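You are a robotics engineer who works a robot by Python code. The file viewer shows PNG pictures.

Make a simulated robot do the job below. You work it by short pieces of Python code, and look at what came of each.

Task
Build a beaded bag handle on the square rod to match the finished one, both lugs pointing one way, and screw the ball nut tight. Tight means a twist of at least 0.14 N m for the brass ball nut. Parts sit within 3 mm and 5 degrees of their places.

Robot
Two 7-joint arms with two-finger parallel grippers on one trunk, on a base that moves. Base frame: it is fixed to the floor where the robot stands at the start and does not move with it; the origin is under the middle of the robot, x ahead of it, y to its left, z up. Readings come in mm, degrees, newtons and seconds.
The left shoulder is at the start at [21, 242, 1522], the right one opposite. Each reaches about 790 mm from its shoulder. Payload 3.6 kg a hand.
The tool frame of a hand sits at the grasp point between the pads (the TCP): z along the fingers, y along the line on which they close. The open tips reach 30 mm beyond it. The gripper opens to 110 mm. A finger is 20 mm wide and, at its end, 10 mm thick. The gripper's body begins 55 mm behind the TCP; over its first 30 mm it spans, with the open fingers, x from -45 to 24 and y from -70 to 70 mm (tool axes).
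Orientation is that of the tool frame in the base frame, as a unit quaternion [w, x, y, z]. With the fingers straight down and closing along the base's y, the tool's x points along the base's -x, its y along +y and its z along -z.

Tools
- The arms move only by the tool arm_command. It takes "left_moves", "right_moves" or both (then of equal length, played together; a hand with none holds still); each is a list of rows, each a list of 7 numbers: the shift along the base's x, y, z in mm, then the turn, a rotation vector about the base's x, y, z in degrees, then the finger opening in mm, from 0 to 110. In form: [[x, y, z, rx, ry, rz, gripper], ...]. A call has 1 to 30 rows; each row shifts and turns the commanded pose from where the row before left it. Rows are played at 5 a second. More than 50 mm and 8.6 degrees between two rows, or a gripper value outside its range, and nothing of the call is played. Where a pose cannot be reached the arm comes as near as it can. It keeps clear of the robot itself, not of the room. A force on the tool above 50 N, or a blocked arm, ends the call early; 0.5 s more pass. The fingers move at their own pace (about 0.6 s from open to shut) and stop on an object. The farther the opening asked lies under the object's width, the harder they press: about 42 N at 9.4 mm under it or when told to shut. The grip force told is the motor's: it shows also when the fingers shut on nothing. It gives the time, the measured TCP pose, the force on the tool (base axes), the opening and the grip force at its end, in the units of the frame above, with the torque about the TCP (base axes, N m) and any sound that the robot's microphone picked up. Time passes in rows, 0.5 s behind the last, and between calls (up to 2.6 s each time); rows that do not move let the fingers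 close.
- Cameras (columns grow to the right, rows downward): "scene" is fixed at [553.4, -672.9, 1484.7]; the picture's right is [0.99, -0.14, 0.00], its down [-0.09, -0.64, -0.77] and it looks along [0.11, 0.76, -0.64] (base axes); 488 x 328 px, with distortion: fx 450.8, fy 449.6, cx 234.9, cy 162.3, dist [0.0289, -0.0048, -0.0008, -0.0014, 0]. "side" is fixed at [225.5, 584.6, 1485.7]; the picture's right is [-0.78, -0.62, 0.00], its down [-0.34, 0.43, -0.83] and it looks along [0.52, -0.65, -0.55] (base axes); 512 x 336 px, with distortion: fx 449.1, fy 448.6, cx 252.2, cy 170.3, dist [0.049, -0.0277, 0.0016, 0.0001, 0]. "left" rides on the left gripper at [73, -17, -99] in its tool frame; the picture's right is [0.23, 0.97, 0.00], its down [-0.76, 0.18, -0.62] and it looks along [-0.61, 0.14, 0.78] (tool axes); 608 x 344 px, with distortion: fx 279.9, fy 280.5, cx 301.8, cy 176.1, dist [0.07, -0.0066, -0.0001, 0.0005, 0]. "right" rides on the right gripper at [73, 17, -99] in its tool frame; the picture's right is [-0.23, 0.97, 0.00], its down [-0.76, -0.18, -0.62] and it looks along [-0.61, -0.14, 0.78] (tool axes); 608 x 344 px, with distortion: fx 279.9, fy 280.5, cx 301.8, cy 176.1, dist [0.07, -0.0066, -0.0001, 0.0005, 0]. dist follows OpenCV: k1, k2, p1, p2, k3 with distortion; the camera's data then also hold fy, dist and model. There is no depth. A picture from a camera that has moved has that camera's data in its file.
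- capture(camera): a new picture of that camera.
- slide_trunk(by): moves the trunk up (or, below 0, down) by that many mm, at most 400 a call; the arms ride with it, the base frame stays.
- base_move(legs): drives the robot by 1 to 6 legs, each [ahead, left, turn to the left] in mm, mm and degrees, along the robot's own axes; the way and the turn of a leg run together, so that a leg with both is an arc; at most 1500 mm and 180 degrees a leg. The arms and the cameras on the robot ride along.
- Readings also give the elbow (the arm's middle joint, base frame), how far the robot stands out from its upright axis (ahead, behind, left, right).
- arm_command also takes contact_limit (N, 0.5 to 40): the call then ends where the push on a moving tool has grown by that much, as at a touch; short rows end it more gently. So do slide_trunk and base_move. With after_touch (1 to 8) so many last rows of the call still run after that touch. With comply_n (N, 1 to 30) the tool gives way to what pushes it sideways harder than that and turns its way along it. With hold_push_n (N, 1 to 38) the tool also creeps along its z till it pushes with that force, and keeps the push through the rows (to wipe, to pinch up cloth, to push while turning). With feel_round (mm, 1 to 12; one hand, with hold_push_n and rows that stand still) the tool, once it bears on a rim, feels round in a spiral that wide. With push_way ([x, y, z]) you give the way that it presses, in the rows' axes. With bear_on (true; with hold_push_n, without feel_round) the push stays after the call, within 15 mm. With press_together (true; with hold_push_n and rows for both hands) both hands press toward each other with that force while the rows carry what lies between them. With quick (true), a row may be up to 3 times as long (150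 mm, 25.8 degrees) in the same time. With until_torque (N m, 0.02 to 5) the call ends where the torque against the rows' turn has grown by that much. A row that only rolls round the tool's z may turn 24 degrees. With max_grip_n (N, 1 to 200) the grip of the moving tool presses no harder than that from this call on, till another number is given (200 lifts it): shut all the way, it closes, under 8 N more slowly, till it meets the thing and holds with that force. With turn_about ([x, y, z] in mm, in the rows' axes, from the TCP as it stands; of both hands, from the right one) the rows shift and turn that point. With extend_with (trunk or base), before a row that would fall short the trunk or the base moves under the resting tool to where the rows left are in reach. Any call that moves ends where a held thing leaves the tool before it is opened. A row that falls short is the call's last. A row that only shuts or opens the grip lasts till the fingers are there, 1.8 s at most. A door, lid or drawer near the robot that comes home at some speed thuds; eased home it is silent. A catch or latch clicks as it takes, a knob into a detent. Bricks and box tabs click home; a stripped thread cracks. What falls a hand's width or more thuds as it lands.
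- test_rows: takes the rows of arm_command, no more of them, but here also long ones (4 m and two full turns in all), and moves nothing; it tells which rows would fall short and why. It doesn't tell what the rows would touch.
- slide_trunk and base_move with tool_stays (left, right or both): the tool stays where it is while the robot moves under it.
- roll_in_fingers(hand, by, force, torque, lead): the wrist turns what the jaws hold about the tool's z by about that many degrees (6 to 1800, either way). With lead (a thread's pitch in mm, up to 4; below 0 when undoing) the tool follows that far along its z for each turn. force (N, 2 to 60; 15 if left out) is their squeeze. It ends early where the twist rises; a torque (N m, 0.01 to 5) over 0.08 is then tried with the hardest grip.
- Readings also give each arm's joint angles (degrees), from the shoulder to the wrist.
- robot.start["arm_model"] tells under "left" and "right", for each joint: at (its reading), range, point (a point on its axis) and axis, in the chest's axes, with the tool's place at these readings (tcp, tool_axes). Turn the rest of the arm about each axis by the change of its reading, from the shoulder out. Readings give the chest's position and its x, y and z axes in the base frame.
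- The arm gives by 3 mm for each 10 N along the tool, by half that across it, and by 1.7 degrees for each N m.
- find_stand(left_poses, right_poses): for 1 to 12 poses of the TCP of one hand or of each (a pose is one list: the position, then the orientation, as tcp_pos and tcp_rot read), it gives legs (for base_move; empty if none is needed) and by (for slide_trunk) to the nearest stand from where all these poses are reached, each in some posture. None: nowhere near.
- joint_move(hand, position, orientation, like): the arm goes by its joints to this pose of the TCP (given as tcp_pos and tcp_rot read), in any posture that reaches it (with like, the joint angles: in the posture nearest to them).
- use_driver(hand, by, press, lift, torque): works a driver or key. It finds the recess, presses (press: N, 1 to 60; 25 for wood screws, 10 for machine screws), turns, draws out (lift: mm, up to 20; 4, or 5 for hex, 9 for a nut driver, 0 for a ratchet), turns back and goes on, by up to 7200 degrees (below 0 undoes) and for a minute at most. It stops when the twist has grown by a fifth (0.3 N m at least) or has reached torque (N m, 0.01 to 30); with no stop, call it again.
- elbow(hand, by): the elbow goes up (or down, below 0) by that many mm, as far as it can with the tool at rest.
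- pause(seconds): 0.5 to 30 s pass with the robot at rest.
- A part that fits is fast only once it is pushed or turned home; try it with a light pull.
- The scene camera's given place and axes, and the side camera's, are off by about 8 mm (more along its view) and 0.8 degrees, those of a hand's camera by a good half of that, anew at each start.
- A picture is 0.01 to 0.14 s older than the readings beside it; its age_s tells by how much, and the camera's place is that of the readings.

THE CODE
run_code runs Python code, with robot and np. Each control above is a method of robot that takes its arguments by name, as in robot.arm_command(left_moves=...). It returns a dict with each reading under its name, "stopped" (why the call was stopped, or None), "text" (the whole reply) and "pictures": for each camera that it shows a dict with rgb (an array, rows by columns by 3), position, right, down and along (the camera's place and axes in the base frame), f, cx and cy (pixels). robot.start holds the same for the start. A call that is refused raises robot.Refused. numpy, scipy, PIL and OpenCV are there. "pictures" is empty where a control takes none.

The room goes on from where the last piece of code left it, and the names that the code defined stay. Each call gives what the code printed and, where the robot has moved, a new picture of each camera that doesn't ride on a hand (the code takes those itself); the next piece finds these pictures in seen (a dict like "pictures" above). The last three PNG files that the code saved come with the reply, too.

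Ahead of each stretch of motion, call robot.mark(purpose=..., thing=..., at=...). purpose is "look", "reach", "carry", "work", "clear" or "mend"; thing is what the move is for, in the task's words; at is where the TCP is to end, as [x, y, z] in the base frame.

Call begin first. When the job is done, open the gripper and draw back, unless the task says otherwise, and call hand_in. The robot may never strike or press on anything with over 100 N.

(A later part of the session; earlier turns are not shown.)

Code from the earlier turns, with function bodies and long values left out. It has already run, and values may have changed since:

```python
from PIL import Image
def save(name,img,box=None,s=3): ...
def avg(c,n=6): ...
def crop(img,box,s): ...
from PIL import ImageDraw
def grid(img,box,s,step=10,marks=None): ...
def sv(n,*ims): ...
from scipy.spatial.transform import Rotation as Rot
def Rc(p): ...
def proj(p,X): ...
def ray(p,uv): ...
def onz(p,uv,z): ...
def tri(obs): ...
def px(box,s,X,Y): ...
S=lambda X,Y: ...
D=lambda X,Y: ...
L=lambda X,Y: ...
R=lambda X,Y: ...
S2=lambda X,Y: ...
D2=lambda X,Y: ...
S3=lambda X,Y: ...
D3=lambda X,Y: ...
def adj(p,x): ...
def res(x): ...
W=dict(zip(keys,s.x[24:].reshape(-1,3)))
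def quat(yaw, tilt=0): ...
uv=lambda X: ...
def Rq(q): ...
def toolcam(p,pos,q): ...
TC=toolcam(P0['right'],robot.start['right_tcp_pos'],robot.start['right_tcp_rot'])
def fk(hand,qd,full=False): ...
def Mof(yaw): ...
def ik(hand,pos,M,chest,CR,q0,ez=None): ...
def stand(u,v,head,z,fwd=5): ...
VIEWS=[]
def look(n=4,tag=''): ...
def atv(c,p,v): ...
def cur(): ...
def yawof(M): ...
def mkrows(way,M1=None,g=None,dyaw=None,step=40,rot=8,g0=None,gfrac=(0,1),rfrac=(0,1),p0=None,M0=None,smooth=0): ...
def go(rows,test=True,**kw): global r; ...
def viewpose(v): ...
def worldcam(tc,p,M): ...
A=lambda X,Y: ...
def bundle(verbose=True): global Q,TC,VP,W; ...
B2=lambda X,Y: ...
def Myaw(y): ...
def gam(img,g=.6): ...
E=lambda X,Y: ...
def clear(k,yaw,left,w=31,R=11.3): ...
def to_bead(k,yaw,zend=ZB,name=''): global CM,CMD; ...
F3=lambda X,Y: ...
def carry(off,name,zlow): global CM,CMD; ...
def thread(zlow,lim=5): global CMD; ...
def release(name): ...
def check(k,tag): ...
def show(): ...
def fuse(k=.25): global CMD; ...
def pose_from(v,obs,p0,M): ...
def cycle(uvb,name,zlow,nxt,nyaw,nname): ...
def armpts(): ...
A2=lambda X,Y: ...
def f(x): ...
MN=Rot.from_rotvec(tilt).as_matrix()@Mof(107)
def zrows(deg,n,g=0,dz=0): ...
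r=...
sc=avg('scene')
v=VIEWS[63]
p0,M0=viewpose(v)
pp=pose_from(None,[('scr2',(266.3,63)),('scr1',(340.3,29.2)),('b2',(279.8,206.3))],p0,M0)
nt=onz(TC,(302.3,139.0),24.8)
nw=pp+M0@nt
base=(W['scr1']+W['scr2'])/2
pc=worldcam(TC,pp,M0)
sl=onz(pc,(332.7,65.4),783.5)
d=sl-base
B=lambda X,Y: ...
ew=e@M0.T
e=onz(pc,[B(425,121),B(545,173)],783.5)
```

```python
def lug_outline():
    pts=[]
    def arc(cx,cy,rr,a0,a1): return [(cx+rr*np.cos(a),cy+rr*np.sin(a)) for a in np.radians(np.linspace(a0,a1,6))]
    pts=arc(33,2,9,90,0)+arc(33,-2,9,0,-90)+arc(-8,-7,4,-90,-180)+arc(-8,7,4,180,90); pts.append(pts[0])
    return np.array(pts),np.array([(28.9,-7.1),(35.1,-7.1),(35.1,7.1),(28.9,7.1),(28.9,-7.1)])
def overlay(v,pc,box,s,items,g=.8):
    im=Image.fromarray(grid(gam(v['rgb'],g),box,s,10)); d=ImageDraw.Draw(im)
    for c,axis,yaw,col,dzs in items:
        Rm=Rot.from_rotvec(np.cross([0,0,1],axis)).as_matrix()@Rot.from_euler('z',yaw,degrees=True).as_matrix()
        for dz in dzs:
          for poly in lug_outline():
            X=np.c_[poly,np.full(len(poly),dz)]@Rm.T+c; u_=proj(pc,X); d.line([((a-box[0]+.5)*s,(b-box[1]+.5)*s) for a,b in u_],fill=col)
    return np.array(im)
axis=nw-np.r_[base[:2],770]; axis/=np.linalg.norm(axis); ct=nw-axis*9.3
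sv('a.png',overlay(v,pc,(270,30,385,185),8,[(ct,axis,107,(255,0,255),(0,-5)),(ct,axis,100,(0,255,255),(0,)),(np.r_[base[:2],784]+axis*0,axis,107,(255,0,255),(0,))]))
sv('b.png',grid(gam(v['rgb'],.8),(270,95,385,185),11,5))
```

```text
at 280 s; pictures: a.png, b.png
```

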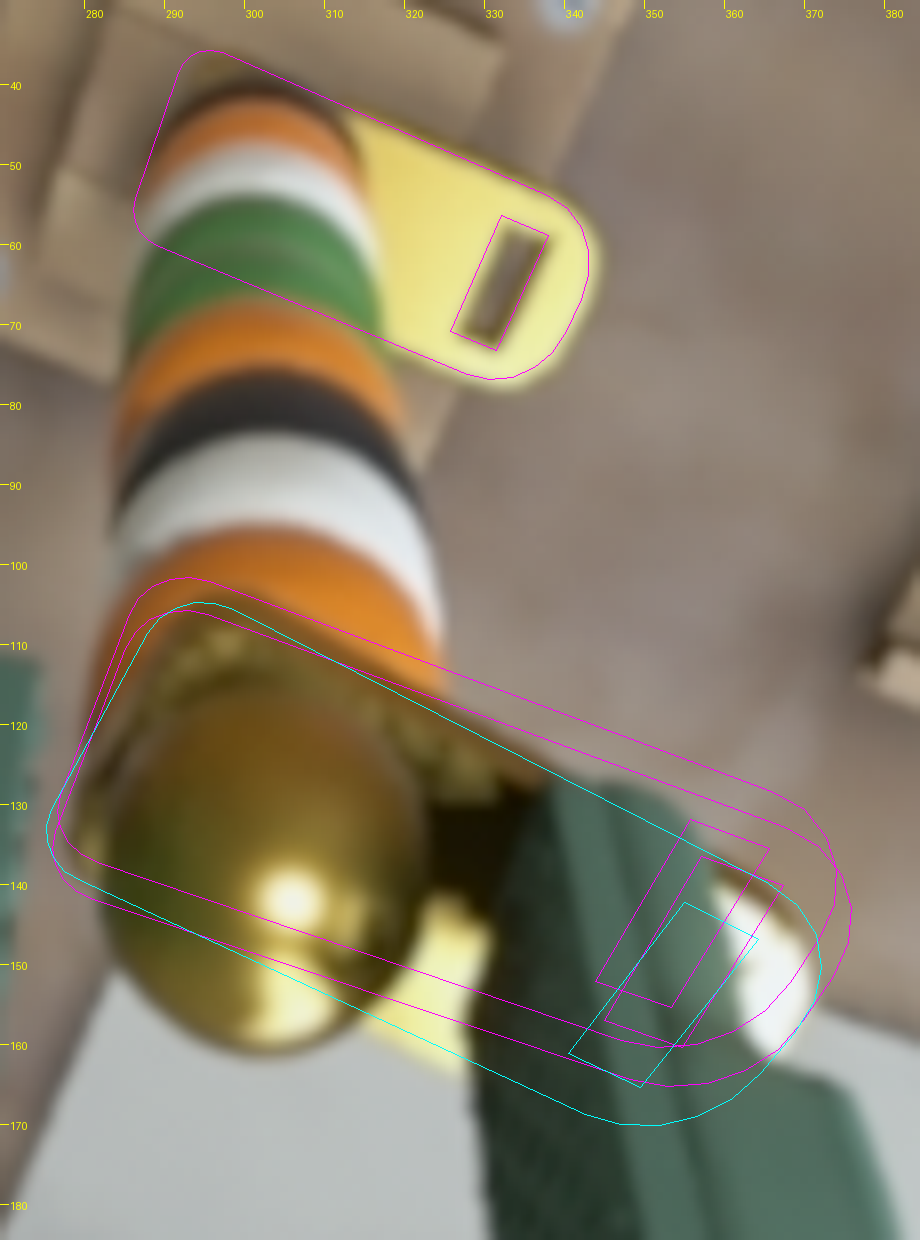

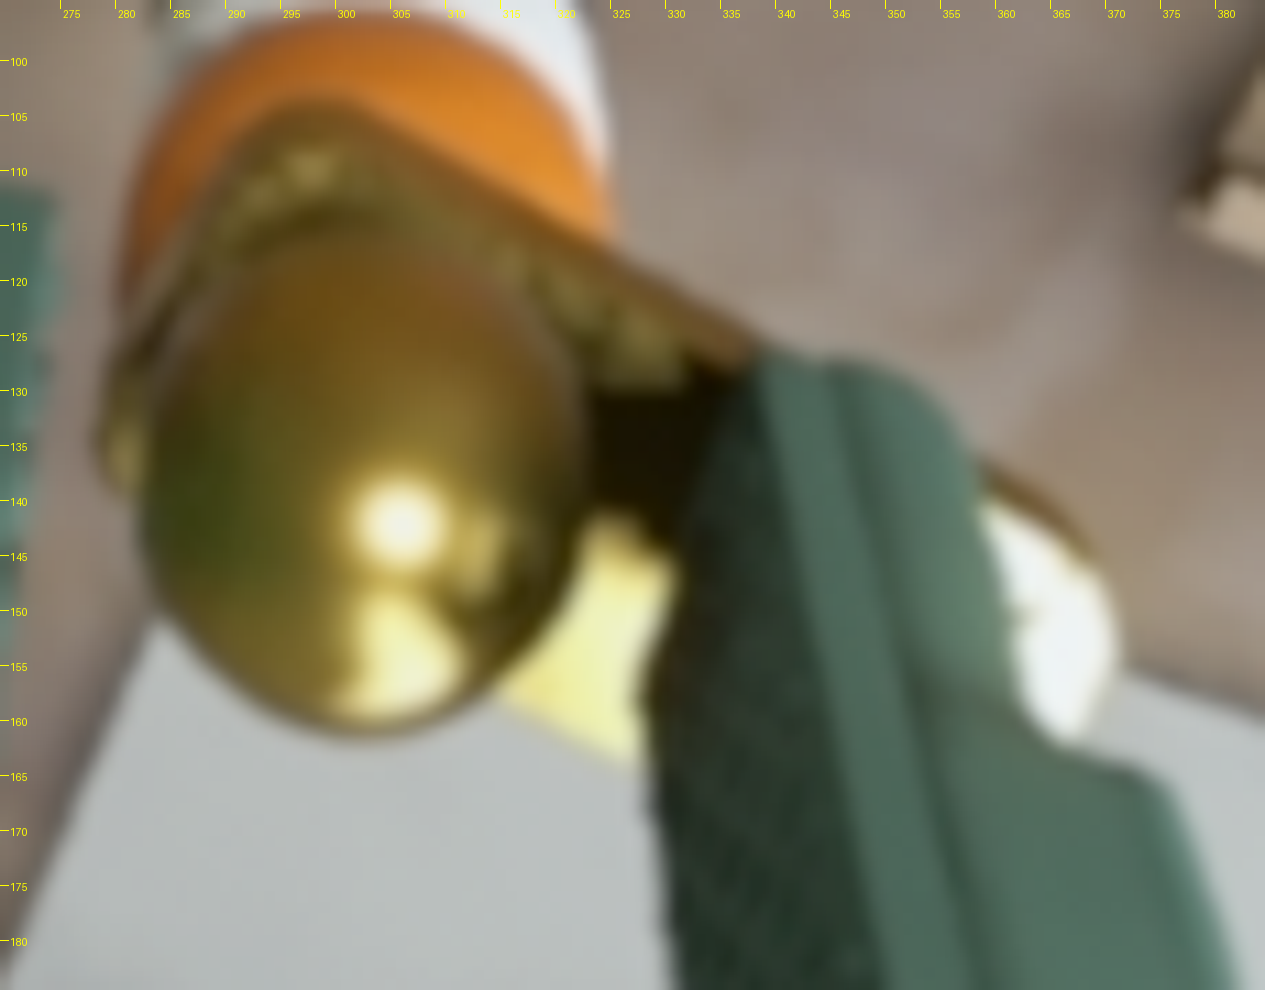

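```python
v2=VIEWS[62]; p2,M2_=viewpose(v2)
pp2=pose_from(None,[('scr2',(264.3,50.3)),('scr1',(344,40)),('r',(312.3,208.3))],p2,M2_); pc2=worldcam(TC,pp2,M2_)
nw2=pp2+M2_@onz(TC,(301,140.3),24.3); ax2=nw2-np.r_[base[:2],770]; ax2/=np.linalg.norm(ax2); c2=nw2-ax2*9.3
i1=overlay(v2,pc2,(270,30,385,185),6,[(c2,ax2,107,(255,0,255),(0,)),(c2,ax2,99,(0,255,255),(0,)),(np.r_[base[:2],784],ax2,107,(255,0,255),(0,))])
i2=overlay(v,pc,(270,30,385,185),6,[(ct+[-.1,.5,0],axis,98.5,(0,255,255),(0,-5)),(np.r_[base[:2],784]+[-.2,.6,0],axis,107.4,(255,0,255),(0,))])
sv('a.png',i1,i2); print(pp2,nw2,nw)
```

```text
[ 610.38710357 -152.95721654  968.2859225 ] [ 610.79991413 -154.96399778  944.05582679] [ 608.68544559 -154.14804481  942.50005713]
at 280 s; pictures: a.png
```

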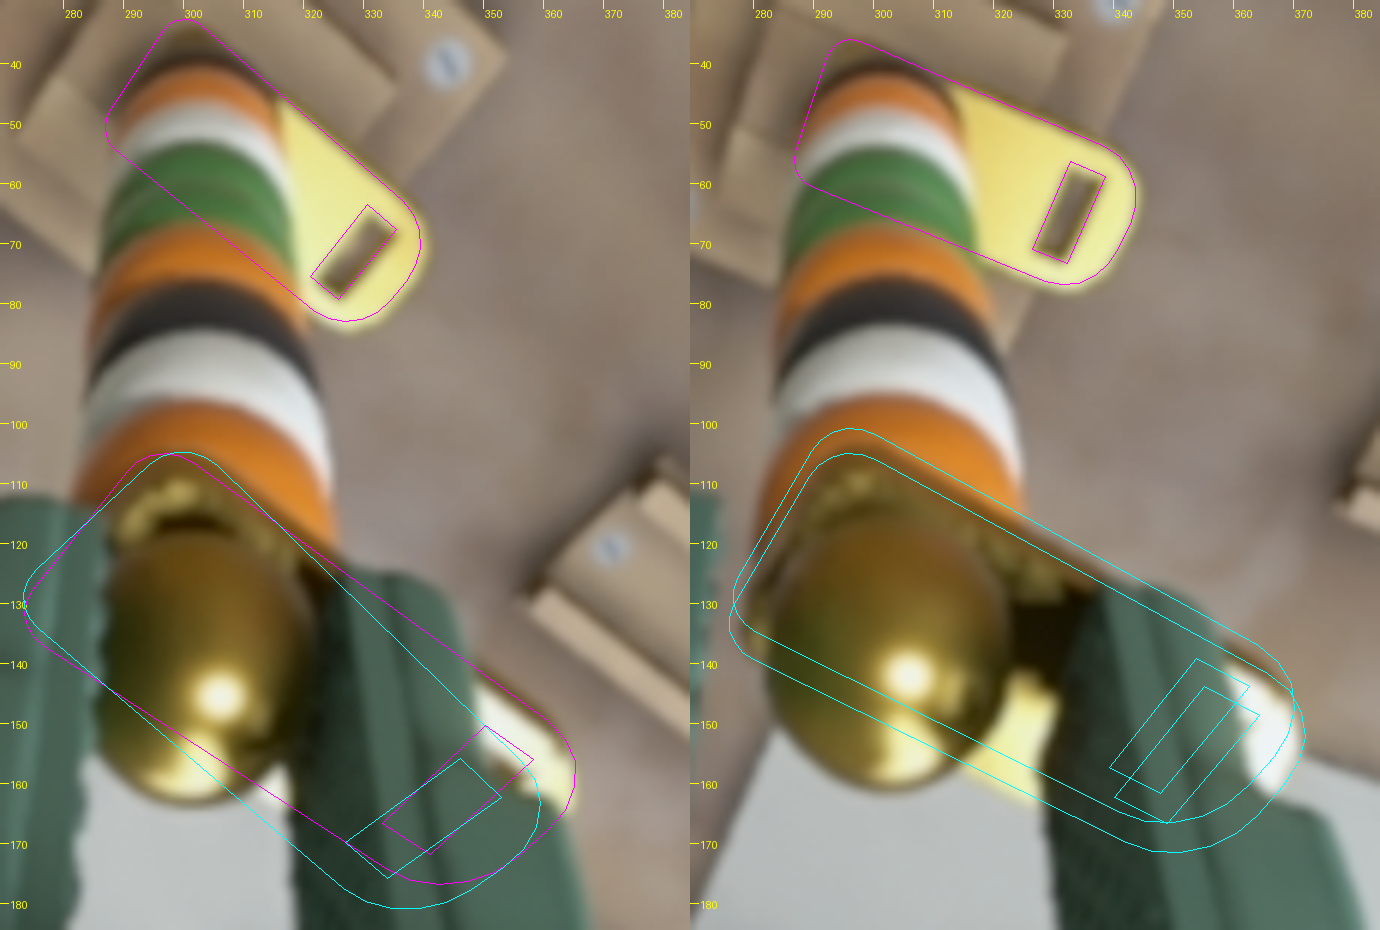

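```python
CMD=(pp+p0)/2; CM=M0
def Mlean(axis,yaw): return Rot.from_rotvec(np.cross([0,0,1],axis)).as_matrix()@Mof(yaw)
ML=Mlean(axis,99.7); ct=nw-axis*9.3+[0,.3,0]
tgt=ct+ML@[22,0,-22.5]   # lug top 22.5 mm beyond the TCP, pads 12..32 mm from the rod
robot.mark(purpose='mend',thing='top lug',at=list(tgt))
z=CM[:,2]; roll=-(99.7-yawof(CM)); n=int(np.ceil(abs(roll)/23.5)); print(roll,n,tgt-CMD)
rows=[[0,0,0,*map(float,z*roll/n),31.0] for _ in range(n)]
for x in rows: x[6]=r['left_grip_width']+3.5
Mr=Rot.from_rotvec(np.radians(z*roll)).as_matrix()@CM
up=CMD+ML@[21,0,-1]
rows+=mkrows([up,tgt],ML,g=rows[0][6],p0=CMD,M0=Mr,step=8,smooth=1)
if go(rows) and not r['stopped']: CMD=tgt; CM=ML
print(CMD,cur()[1][:,2],ML[:,2])
v=look(6,tag='at top lug'); print(len(VIEWS)-1)
sv('a.png',grid(gam(v['rgb'],.8),(245,0,365,215),6,10))
```

```text
-254.3421485093432 11 [ -4.75090121  20.72079803 -12.32204543]
t 283.1 tcp [ 604.2 -132.1  955.7] yaw 99.8 F [-0.8, -0.7, -0.7] w 34.5 gf 0.0 elbow [ 792. -148.] 1160.3 stopped None
[ 604.71814946 -131.6515303   954.73971917] [ 0.01618317 -0.03975522 -0.99907839] [ 0.02047684 -0.04016603 -0.99898318]
64
at 283 s; pictures: scene, side, a.png
```

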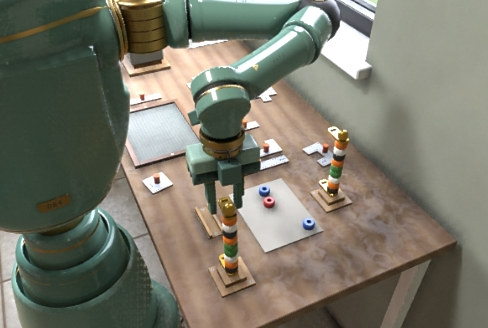

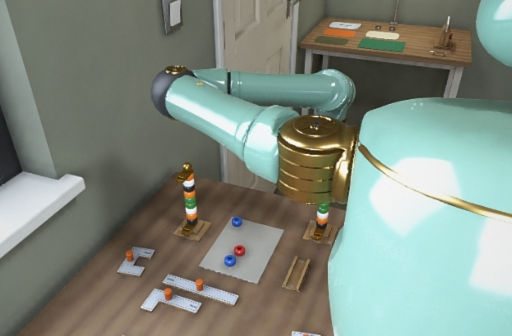

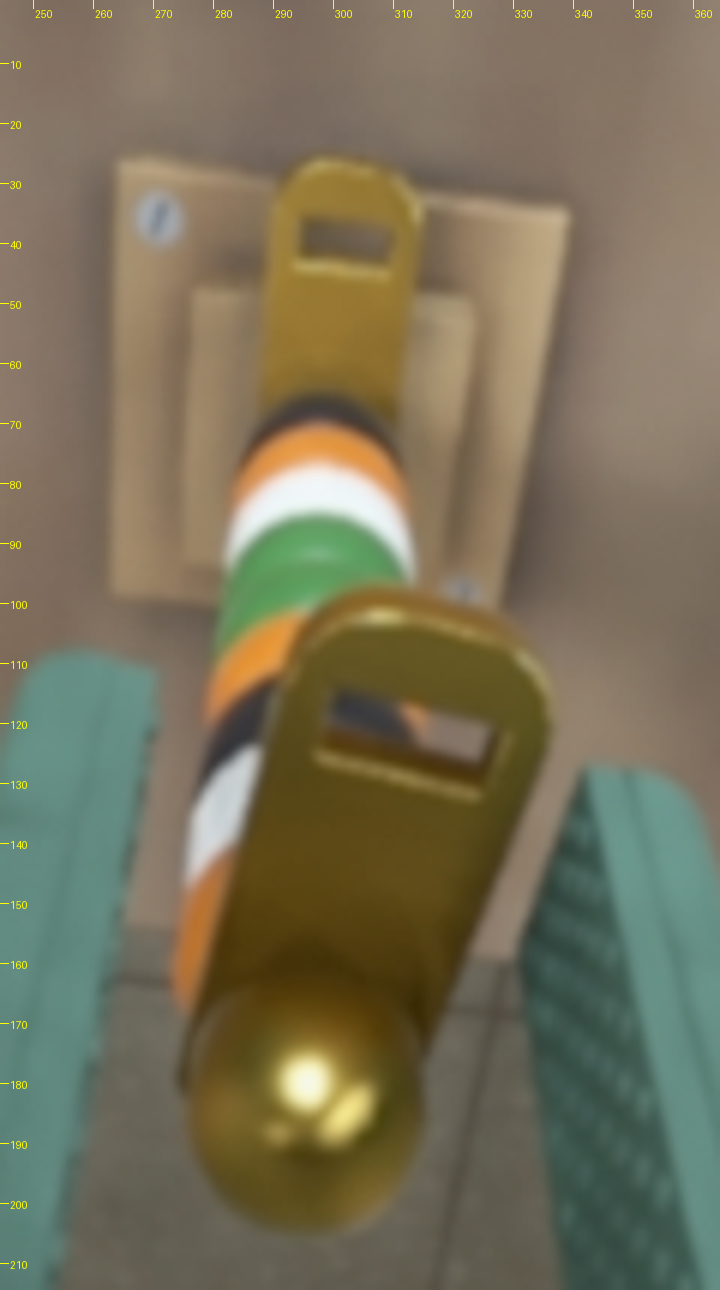

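```python
B=lambda X,Y:px((245,0),6,X,Y)
def measure(v,scr1,scr2,slotb,slott,nutc,zt):
    p0,M0=viewpose(v); pp=pose_from(None,[('scr1',scr1),('scr2',scr2)],(p0+CMD)/2,M0); pc=worldcam(TC,pp,M0)
    sb=onz(pc,slotb,783.7); st=onz(TC,slott,zt); nt=onz(TC,nutc,zt-9.3); nw=pp+M0@nt
    axis=nw-np.r_[base[:2],772]; axis/=np.linalg.norm(axis); cb=np.r_[base[:2],772]+axis*11.7
    d=sb-cb; e=M0@(st-nt-[0,0,9.3])
    print('tcp',pp.round(1),'nut tool',nt.round(2),'nut world',nw.round(1),'lean',(nw-base)[:2].round(1))
    print('bottom %.1f (%.1f mm)  top %.1f (%.1f mm)'%(np.degrees(np.arctan2(d[1],d[0])),np.linalg.norm(d[:2]),np.degrees(np.arctan2(e[1],e[0])),np.linalg.norm(e)),'slot tool',st.round(2))
    return pp,M0,pc,nw,axis,nt,st
pp,M0,pc,nw,axis,nt,st=measure(v,B(160,219),B(464,594),B(346,244),B(410,738),B(306,1104),22.6)
e=onz(TC,[B(287,680),B(180,1070),B(550,735),B(425,1060)],23.2); print(np.degrees(np.arctan2(*(e[0]-e[1])[1::-1])),np.degrees(np.arctan2(*(e[2]-e[3])[1::-1])),e.round(1))
sv('a.png',overlay(v,pc,(245,0,365,215),6,[(nw-axis*9.3,axis,97.5,(0,255,255),(0,)),(np.r_[base[:2],772]+axis*11.7,axis,107.4,(255,0,255),(0,))]))
```

```text
tcp [ 604.9 -132.9  956.1] nut tool [-18.78   0.83  13.3 ] nut world [ 609.1 -151.8  943.6] lean [-3.1  9.3]
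bottom 106.3 (31.9 mm)  top 97.2 (31.1 mm) slot tool [12.25  2.22 22.6 ]
2.159470555263218 1.8122817961298454 [[ 14.6  -8.2  23.2]
 [-25.7  -9.7  23.2]
 [ 14.7  13.   23.2]
 [-19.4  11.9  23.2]]
at 283 s; pictures: a.png
```

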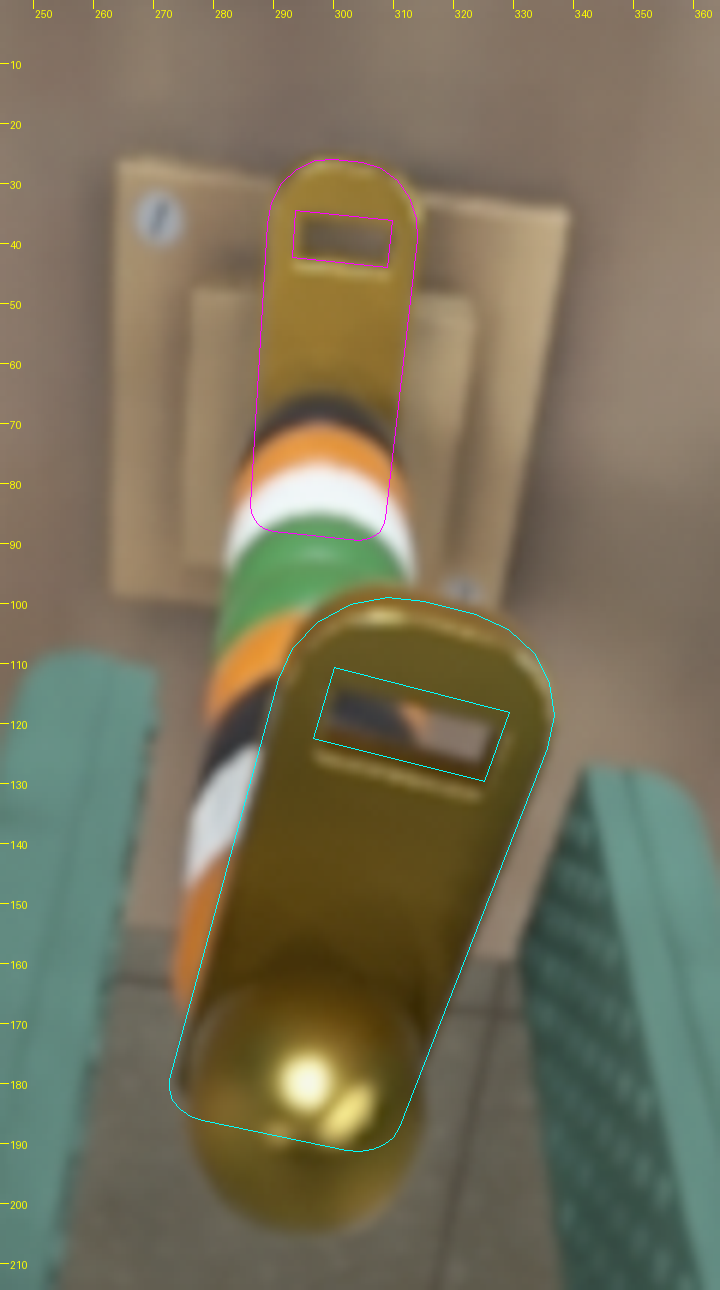

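```python
CMD=pp.copy(); CM=M0.copy()
d=CM@[-.5,1.6,0]; rv=CM[:,2]*2.0
go([[*map(float,d),*map(float,rv),30],[0,0,0,0,0,0,0]],test=False)
CMD=CMD+d; CM=Rot.from_rotvec(np.radians(rv)).as_matrix()@CM
print(r['left_moment'])
assert 19<r['left_grip_width']<23
Opiv=np.r_[base[:2],768]
def rigid(rv,n,g=0):
    global CMD,CM
    rows=[];Rs=Rot.from_rotvec(np.radians(rv)/n).as_matrix(); p=CMD.copy();M=CM.copy()
    for i in range(n):
        q=Opiv+Rs@(p-Opiv); rows.append([*map(float,q-p),*map(float,np.array(rv)/n),g]); p=q; M=Rs@M
    return rows,p,M
a_=nw-Opiv; a_/=np.linalg.norm(a_)
rows,p_,M_=rigid(np.degrees(np.cross(a_,[0,0,1])),4)
go(rows,contact_limit=8,test=False); print(r['left_moment'])
assert not r['stopped']; CMD,CM=p_,M_
rows,p_,M_=rigid([0,0,10],10)
go(rows,until_torque=0.35,test=False); print(r['left_moment'],CMD,p_)
if not r['stopped']: CMD,CM=p_,M_
v=look(6,tag='top lug turned'); print(len(VIEWS)-1)
sv('a.png',grid(gam(v['rgb'],.8),(245,0,365,215),6,10))
```

```text
t 283.8 tcp [ 606.6 -131.8  955.1] yaw 97.8 F [0.3, -0.6, -0.2] w 20.8 gf 41.4 elbow [ 792. -146.] 1159.8 stopped None
[0.04, 0.01, 0.03]
t 285.0 tcp [ 610.5 -141.6  956.4] yaw 97.9 F [-0.7, -0.5, 1.1] w 20.8 gf 41.8 elbow [ 785. -156.] 1164.6 stopped None
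[0.03, 0.05, -0.02]
t 287.5 tcp [ 607.8 -143.3  956. ] yaw 108.0 F [-1.6, -0.4, -1.1] w 20.8 gf 41.9 elbow [ 786. -162.] 1162.7 stopped None
[-0.04, 0.23, -0.07] [ 609.91022282 -143.1036112   957.44166339] [ 606.82272577 -143.77832795  957.44166339]
65
at 287 s; pictures: scene, side, a.png
```

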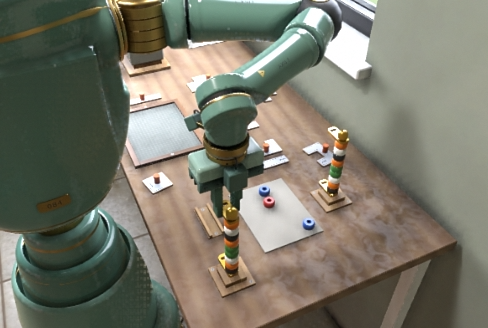

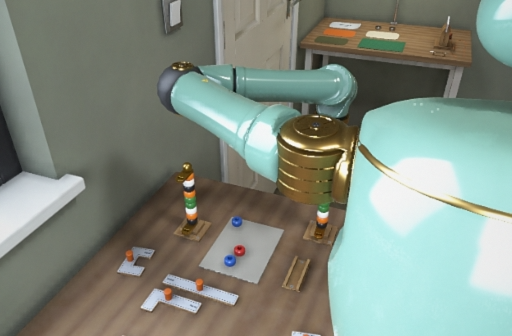

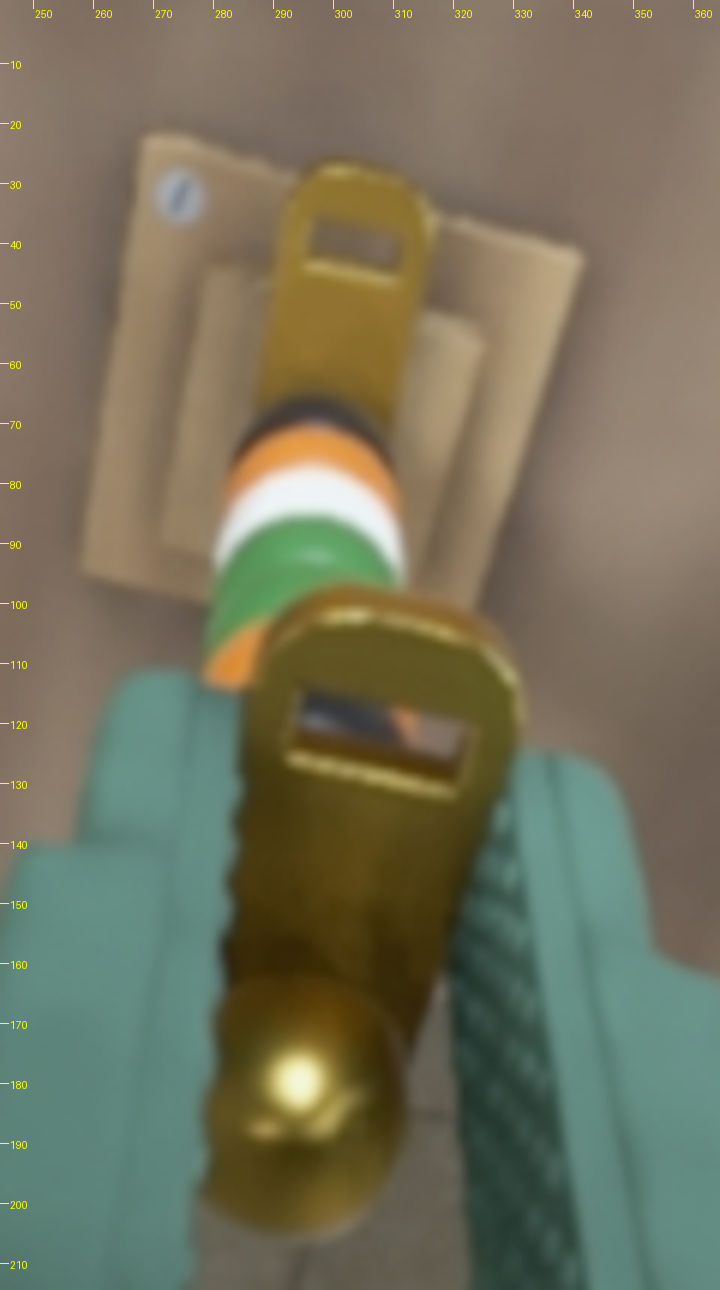

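```python
def measure2(v,marks,slotb,slott,nutc,zt):
    p0,M0=viewpose(v); pp=pose_from(None,marks,(p0+CMD)/2,M0); pc=worldcam(TC,pp,M0)
    sb=onz(pc,slotb,784); st=onz(TC,slott,zt); nt=onz(TC,nutc,zt-9.3); nw=pp+M0@nt
    axis=nw-np.r_[base[:2],772]; axis/=np.linalg.norm(axis); cb=np.r_[base[:2],772]+axis*11.7
    d=sb-cb; e=M0@(st-nt-[0,0,9.3])
    print('tcp',pp.round(1),'nut tool',nt.round(2),'nut world',nw.round(1),'lean',(nw-base)[:2].round(1))
    print('bottom %.1f (%.1f mm)  top %.1f (%.1f mm)'%(np.degrees(np.arctan2(d[1],d[0])),np.linalg.norm(d[:2]),np.degrees(np.arctan2(e[1],e[0])),np.linalg.norm(e)),'slot tool',st.round(2))
    return pp,M0,pc,nw,axis,nt,st
pp,M0,pc,nw,axis,nt,st=measure2(v,[('scr1',B(180,196)),('pl2',B(80,572))],B(355,248),B(380,737),B(291,1108),22.8)
e=onz(pc,[B(283,220),B(257,395),B(436,245),B(391,425)],784); print('bottom edges',np.degrees(np.arctan2(*(e[0]-e[1])[1::-1])),np.degrees(np.arctan2(*(e[2]-e[3])[1::-1])))
e=onz(pc,[B(305,266),B(398,283)],784); print('bottom slot edge',np.degrees(np.arctan2(*(e[1]-e[0])[1::-1]))+90)
e=onz(TC,[B(290,760),B(455,795)],22.8)@M0.T; print('top slot edge',np.degrees(np.arctan2(*(e[1]-e[0])[1::-1]))+90)
sv('a.png',overlay(v,pc,(255,10,345,150),9,[(nw-axis*9.3,axis,107,(0,255,255),(0,)),(np.r_[base[:2],784],axis,107,(255,0,255),(0,))]))
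```

```text
tcp [ 607.3 -142.7  956.5] nut tool [-19.69  -0.3   13.5 ] nut world [ 612.9 -161.4  942.7] lean [ 0.7 -0.3]
bottom 109.5 (31.8 mm)  top 107.5 (31.4 mm) slot tool [11.7  -0.07 22.8 ]
bottom edges 110.30480151432202 107.54444156590648
bottom slot edge 111.67751983694404
top slot edge 107.71745238723511
at 287 s; pictures: a.png
```

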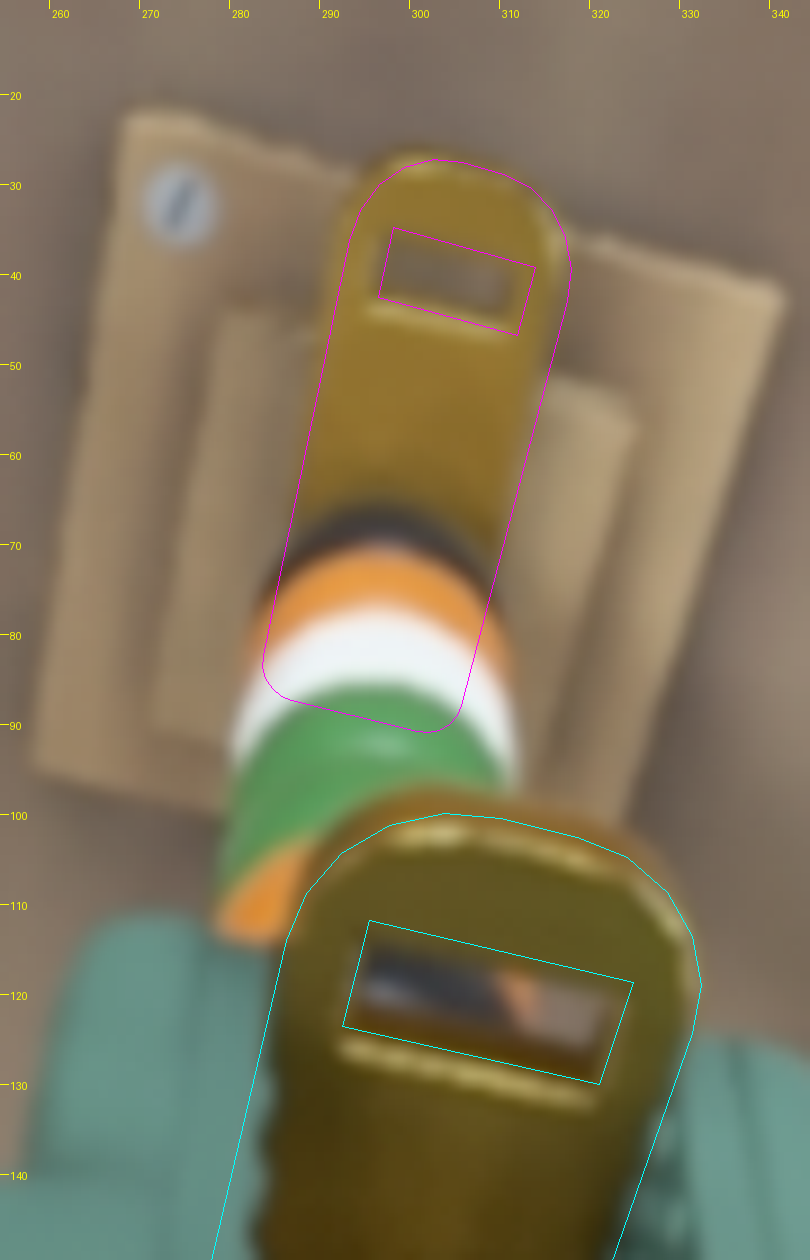

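```python
CMD=pp.copy(); CM=M0.copy()
rows,p_,M_=rigid([0,0,3],4)
go(rows,until_torque=0.15,test=False); print(r['left_moment'])
if not r['stopped']: CMD,CM=p_,M_
else: CMD,CM=cur()[:2]
v1=look(6,tag='top lug turned 2')
go([[0,0,0,0,0,0,32]],test=False)
v=look(6,tag='top lug let go'); print(len(VIEWS)-1)
sv('a.png',grid(gam(v1['rgb'],.8),(245,0,365,215),6,10),grid(gam(v['rgb'],.8),(245,0,365,215),6,10))
```

```text
t 288.9 tcp [ 607.3 -143.4  956.1] yaw 110.6 F [-0.8, 0.6, 1.4] w 20.8 gf 42.0 elbow [ 783. -161.] 1165.7 stopped None
[0.0, 0.14, -0.08]
t 289.5 tcp [ 606.1 -143.3  953.6] yaw 110.6 F [-0.1, -0.2, -0.5] w 31.5 gf 0.0 elbow [ 783. -163.] 1165.6 stopped None
67
at 290 s; pictures: scene, side, a.png
```

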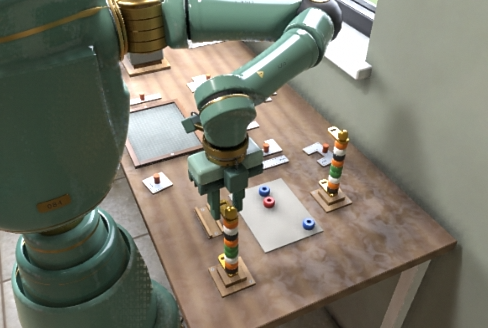

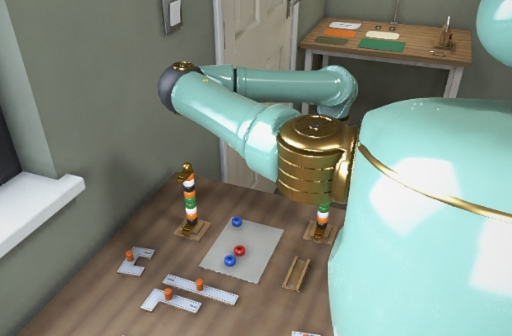

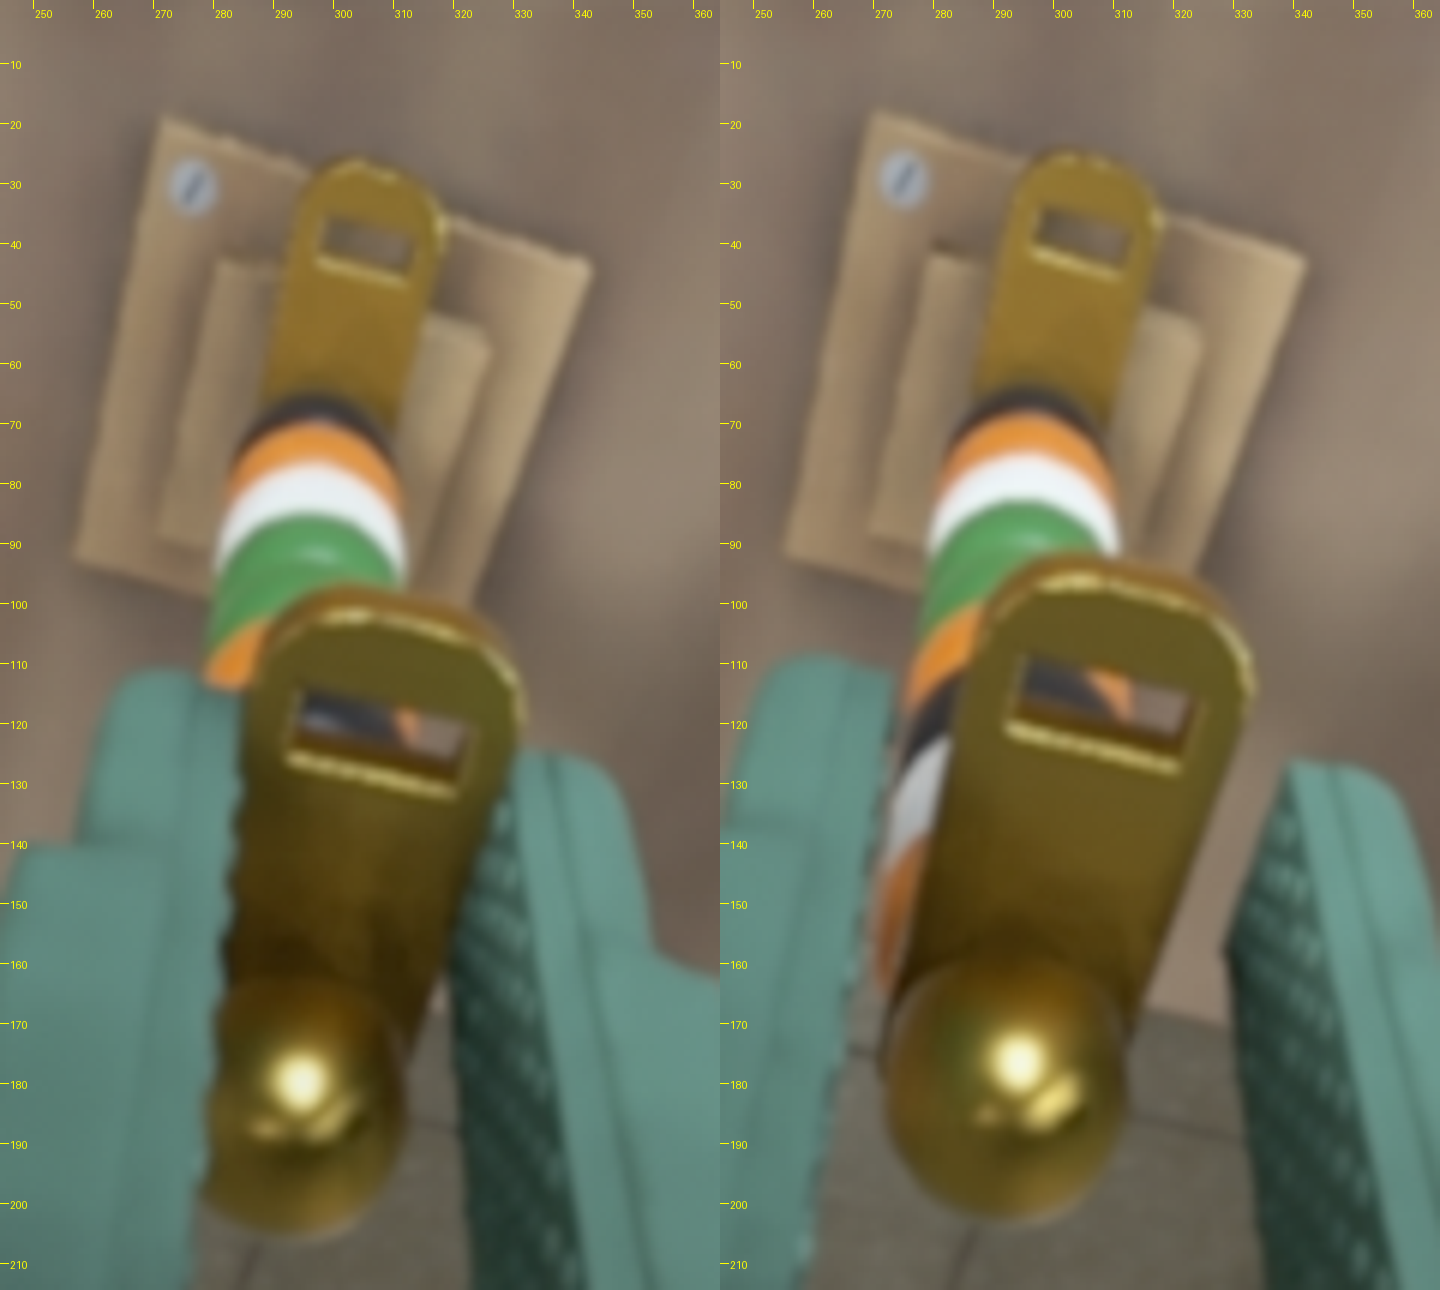

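```python
B=lambda X,Y:px((245,0),6,X-720,Y)
pp,M0,pc,nw,axis,nt,st=measure2(v,[('scr1',B(904,179)),('pl2',B(783,552))],B(1083,240),B(1103,710),B(1006,1090),22.3)
CMD=pp.copy(); CM=M0.copy()
tgt=nw+[0,0,24.3]; robot.mark(purpose='work',thing='ball nut',at=list(tgt)); print(tgt-CMD)
rows=mkrows([CMD+[0,0,tgt[2]-CMD[2]],tgt],Mof(110.4),g=32,p0=CMD,M0=CM,smooth=1,step=8)
go(rows,contact_limit=4); CMD=tgt; CM=Mof(110.4)
v=look(6,tag='at nut again'); print(len(VIEWS)-1)
sv('a.png',grid(gam(v['rgb'],.8),(250,0,360,185),7,10,marks=[(302.2,140.6)]))
```

```text
tcp [ 607.  -143.2  955.4] nut tool [-17.4   -1.21  13.  ] nut world [ 611.9 -159.8  942.2] lean [-0.3  1.3]
bottom 108.3 (31.8 mm)  top 109.3 (31.7 mm) slot tool [14.26 -0.48 22.3 ]
[  4.96570462 -16.59647507  11.14825401]
t 291.2 tcp [ 611.6 -159.8  967.2] yaw 110.5 F [-0.1, -0.7, 0.0] w 31.5 gf 0.0 elbow [ 778. -175.] 1169.6 stopped None
68
at 291 s; pictures: scene, side, a.png
```

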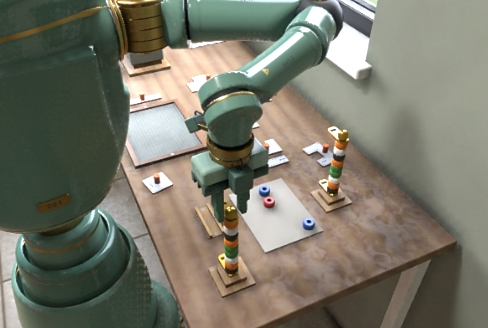

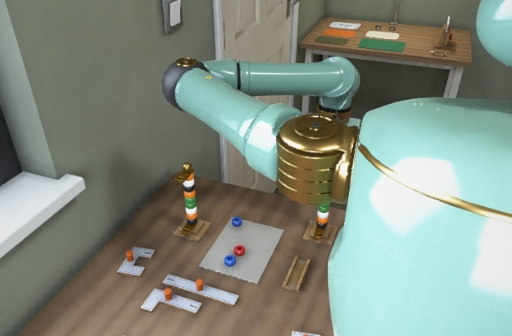

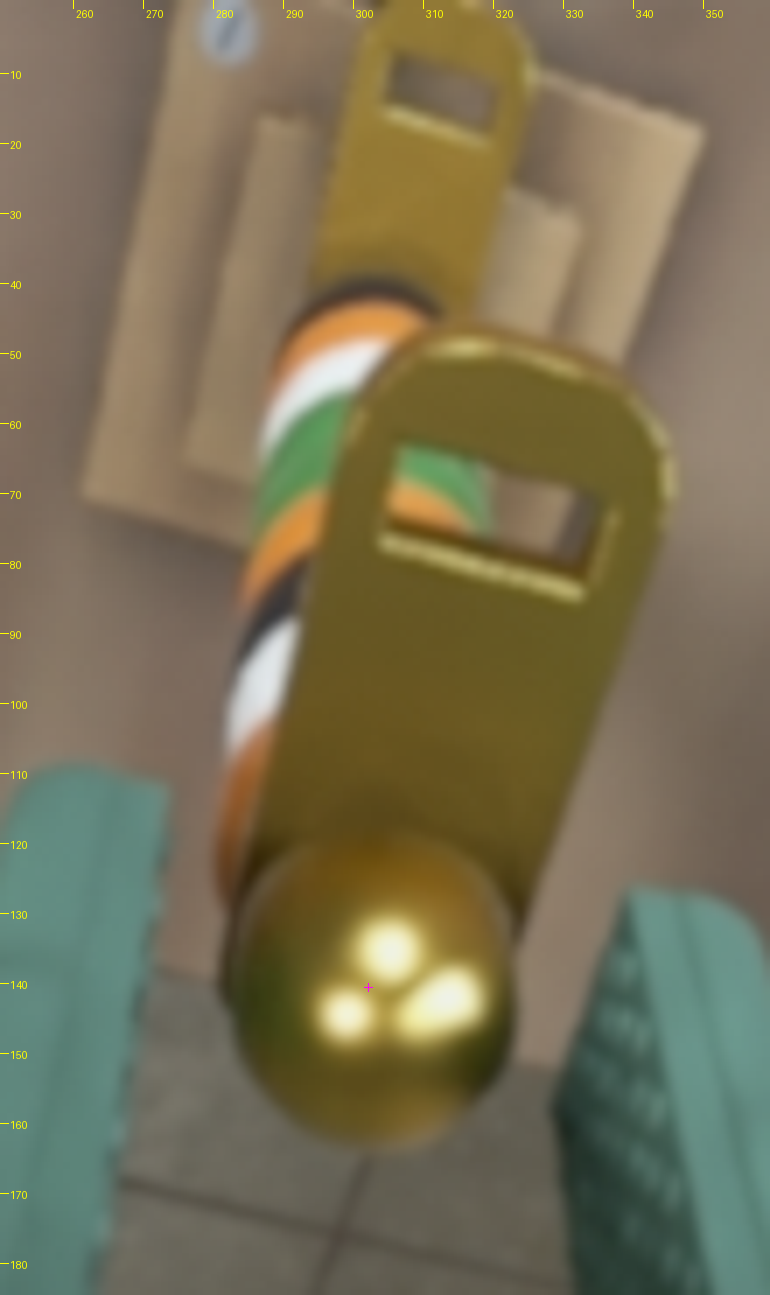

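```python
go([[0,0,0,0,0,0,0]],test=False); print(r['left_moment'])
va=look(4,tag='nut check 0')
go([[0,0,0,0,0,-.75,0]]*12,until_torque=0.18,test=False); print(r['left_moment'],yawof(cur()[1]))
v=look(6,tag='nut check 1'); print(len(VIEWS)-1)
sv('a.png',grid(gam(va['rgb'],.8),(250,0,360,185),7,10),grid(gam(v['rgb'],.8),(250,0,360,185),7,10))
```

```text
t 292.1 tcp [ 612.  -159.3  967.3] yaw 110.5 F [-0.4, 0.1, -0.4] w 19.6 gf 41.8 elbow [ 779. -172.] 1168.4 stopped None
[0.0, -0.03, 0.01]
t 295.9 tcp [ 611.3 -159.4  967.6] yaw 101.9 F [-0.1, 0.0, -0.1] w 19.5 gf 42.0 elbow [ 778. -173.] 1167.4 stopped None
[0.02, -0.01, 0.02] 101.92891817927999
70
at 296 s; pictures: scene, side, a.png
```

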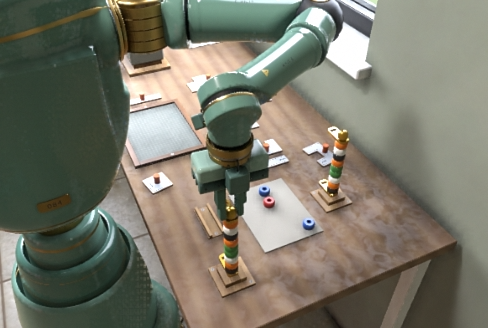

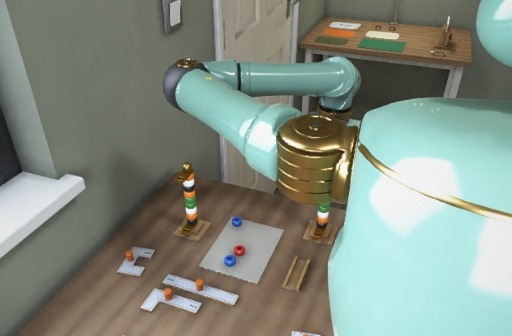

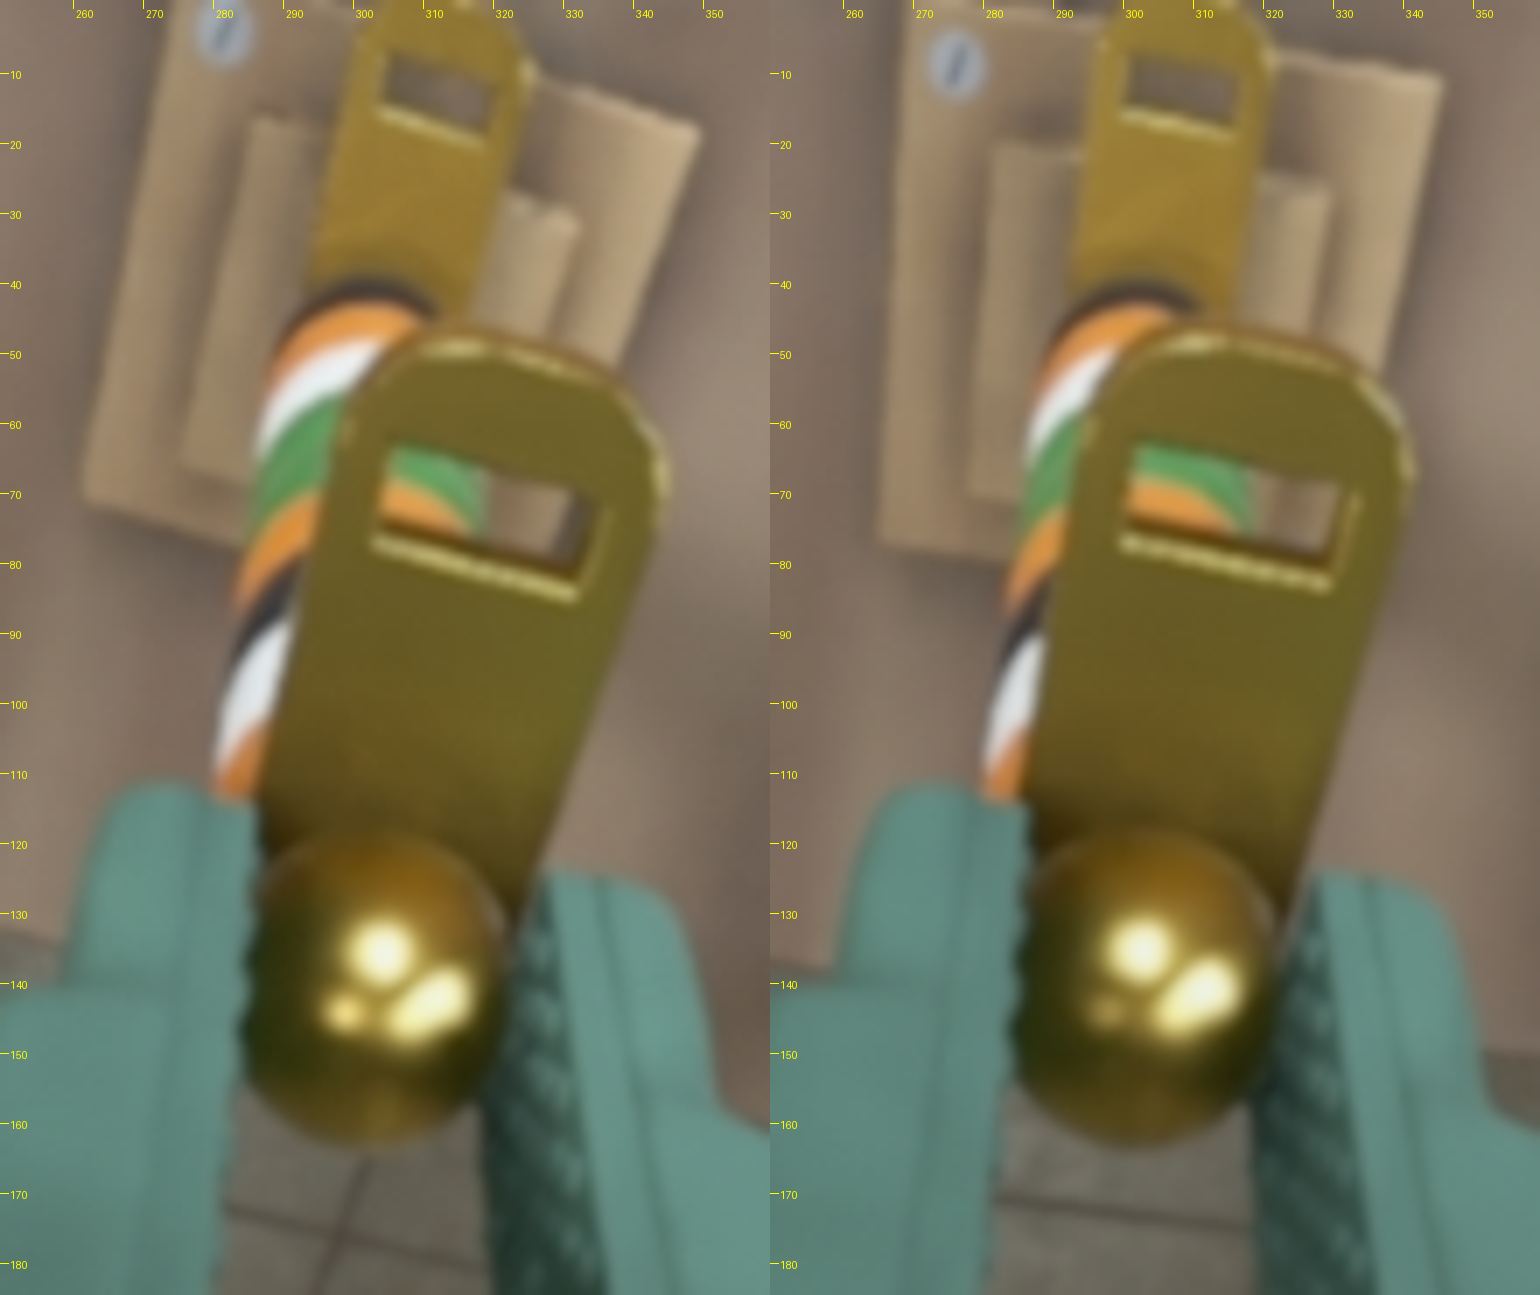

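```python
go([[0,0,-.003,0,0,-1.5,0]]*24,until_torque=0.09,test=False); print(r['left_moment'],yawof(cur()[1]))
v=look(6,tag='nut check 2'); print(len(VIEWS)-1)
def lugview(v,top=107,bot=107,box=(225,0,375,185),s=6):
    p0,M0=viewpose(v); nwx=np.array([612.0,-159.9,942.6]); pp=nwx-M0@[.2,0,24.6]; pc=worldcam(TC,pp,M0); az=np.array([0,0,1.])
    return overlay(v,pc,box,s,[(nwx-[0,0,9.3],az,top,(0,255,255),(0,)),(np.r_[base[:2],784],az,bot,(255,0,255),(0,))])
sv('a.png',lugview(VIEWS[70],103.5,105.5),lugview(v,103.5,105.5))
```

```text
t 298.8 tcp [ 611.9 -159.6  967. ] yaw 85.8 F [0.1, 0.4, -0.3] w 18.7 gf 42.0 elbow [ 780. -170.] 1163.9 stopped stopped in row 12 (left hand): the torque grew by the amount asked; the commanded pose is now the measured one
  >> stopped in row 12 (left hand): the torque grew by the amount asked; the commanded pose is now the measured one
[-0.11, 0.01, 0.01] 85.7877730482885
71
at 299 s; pictures: scene, side, a.png
```

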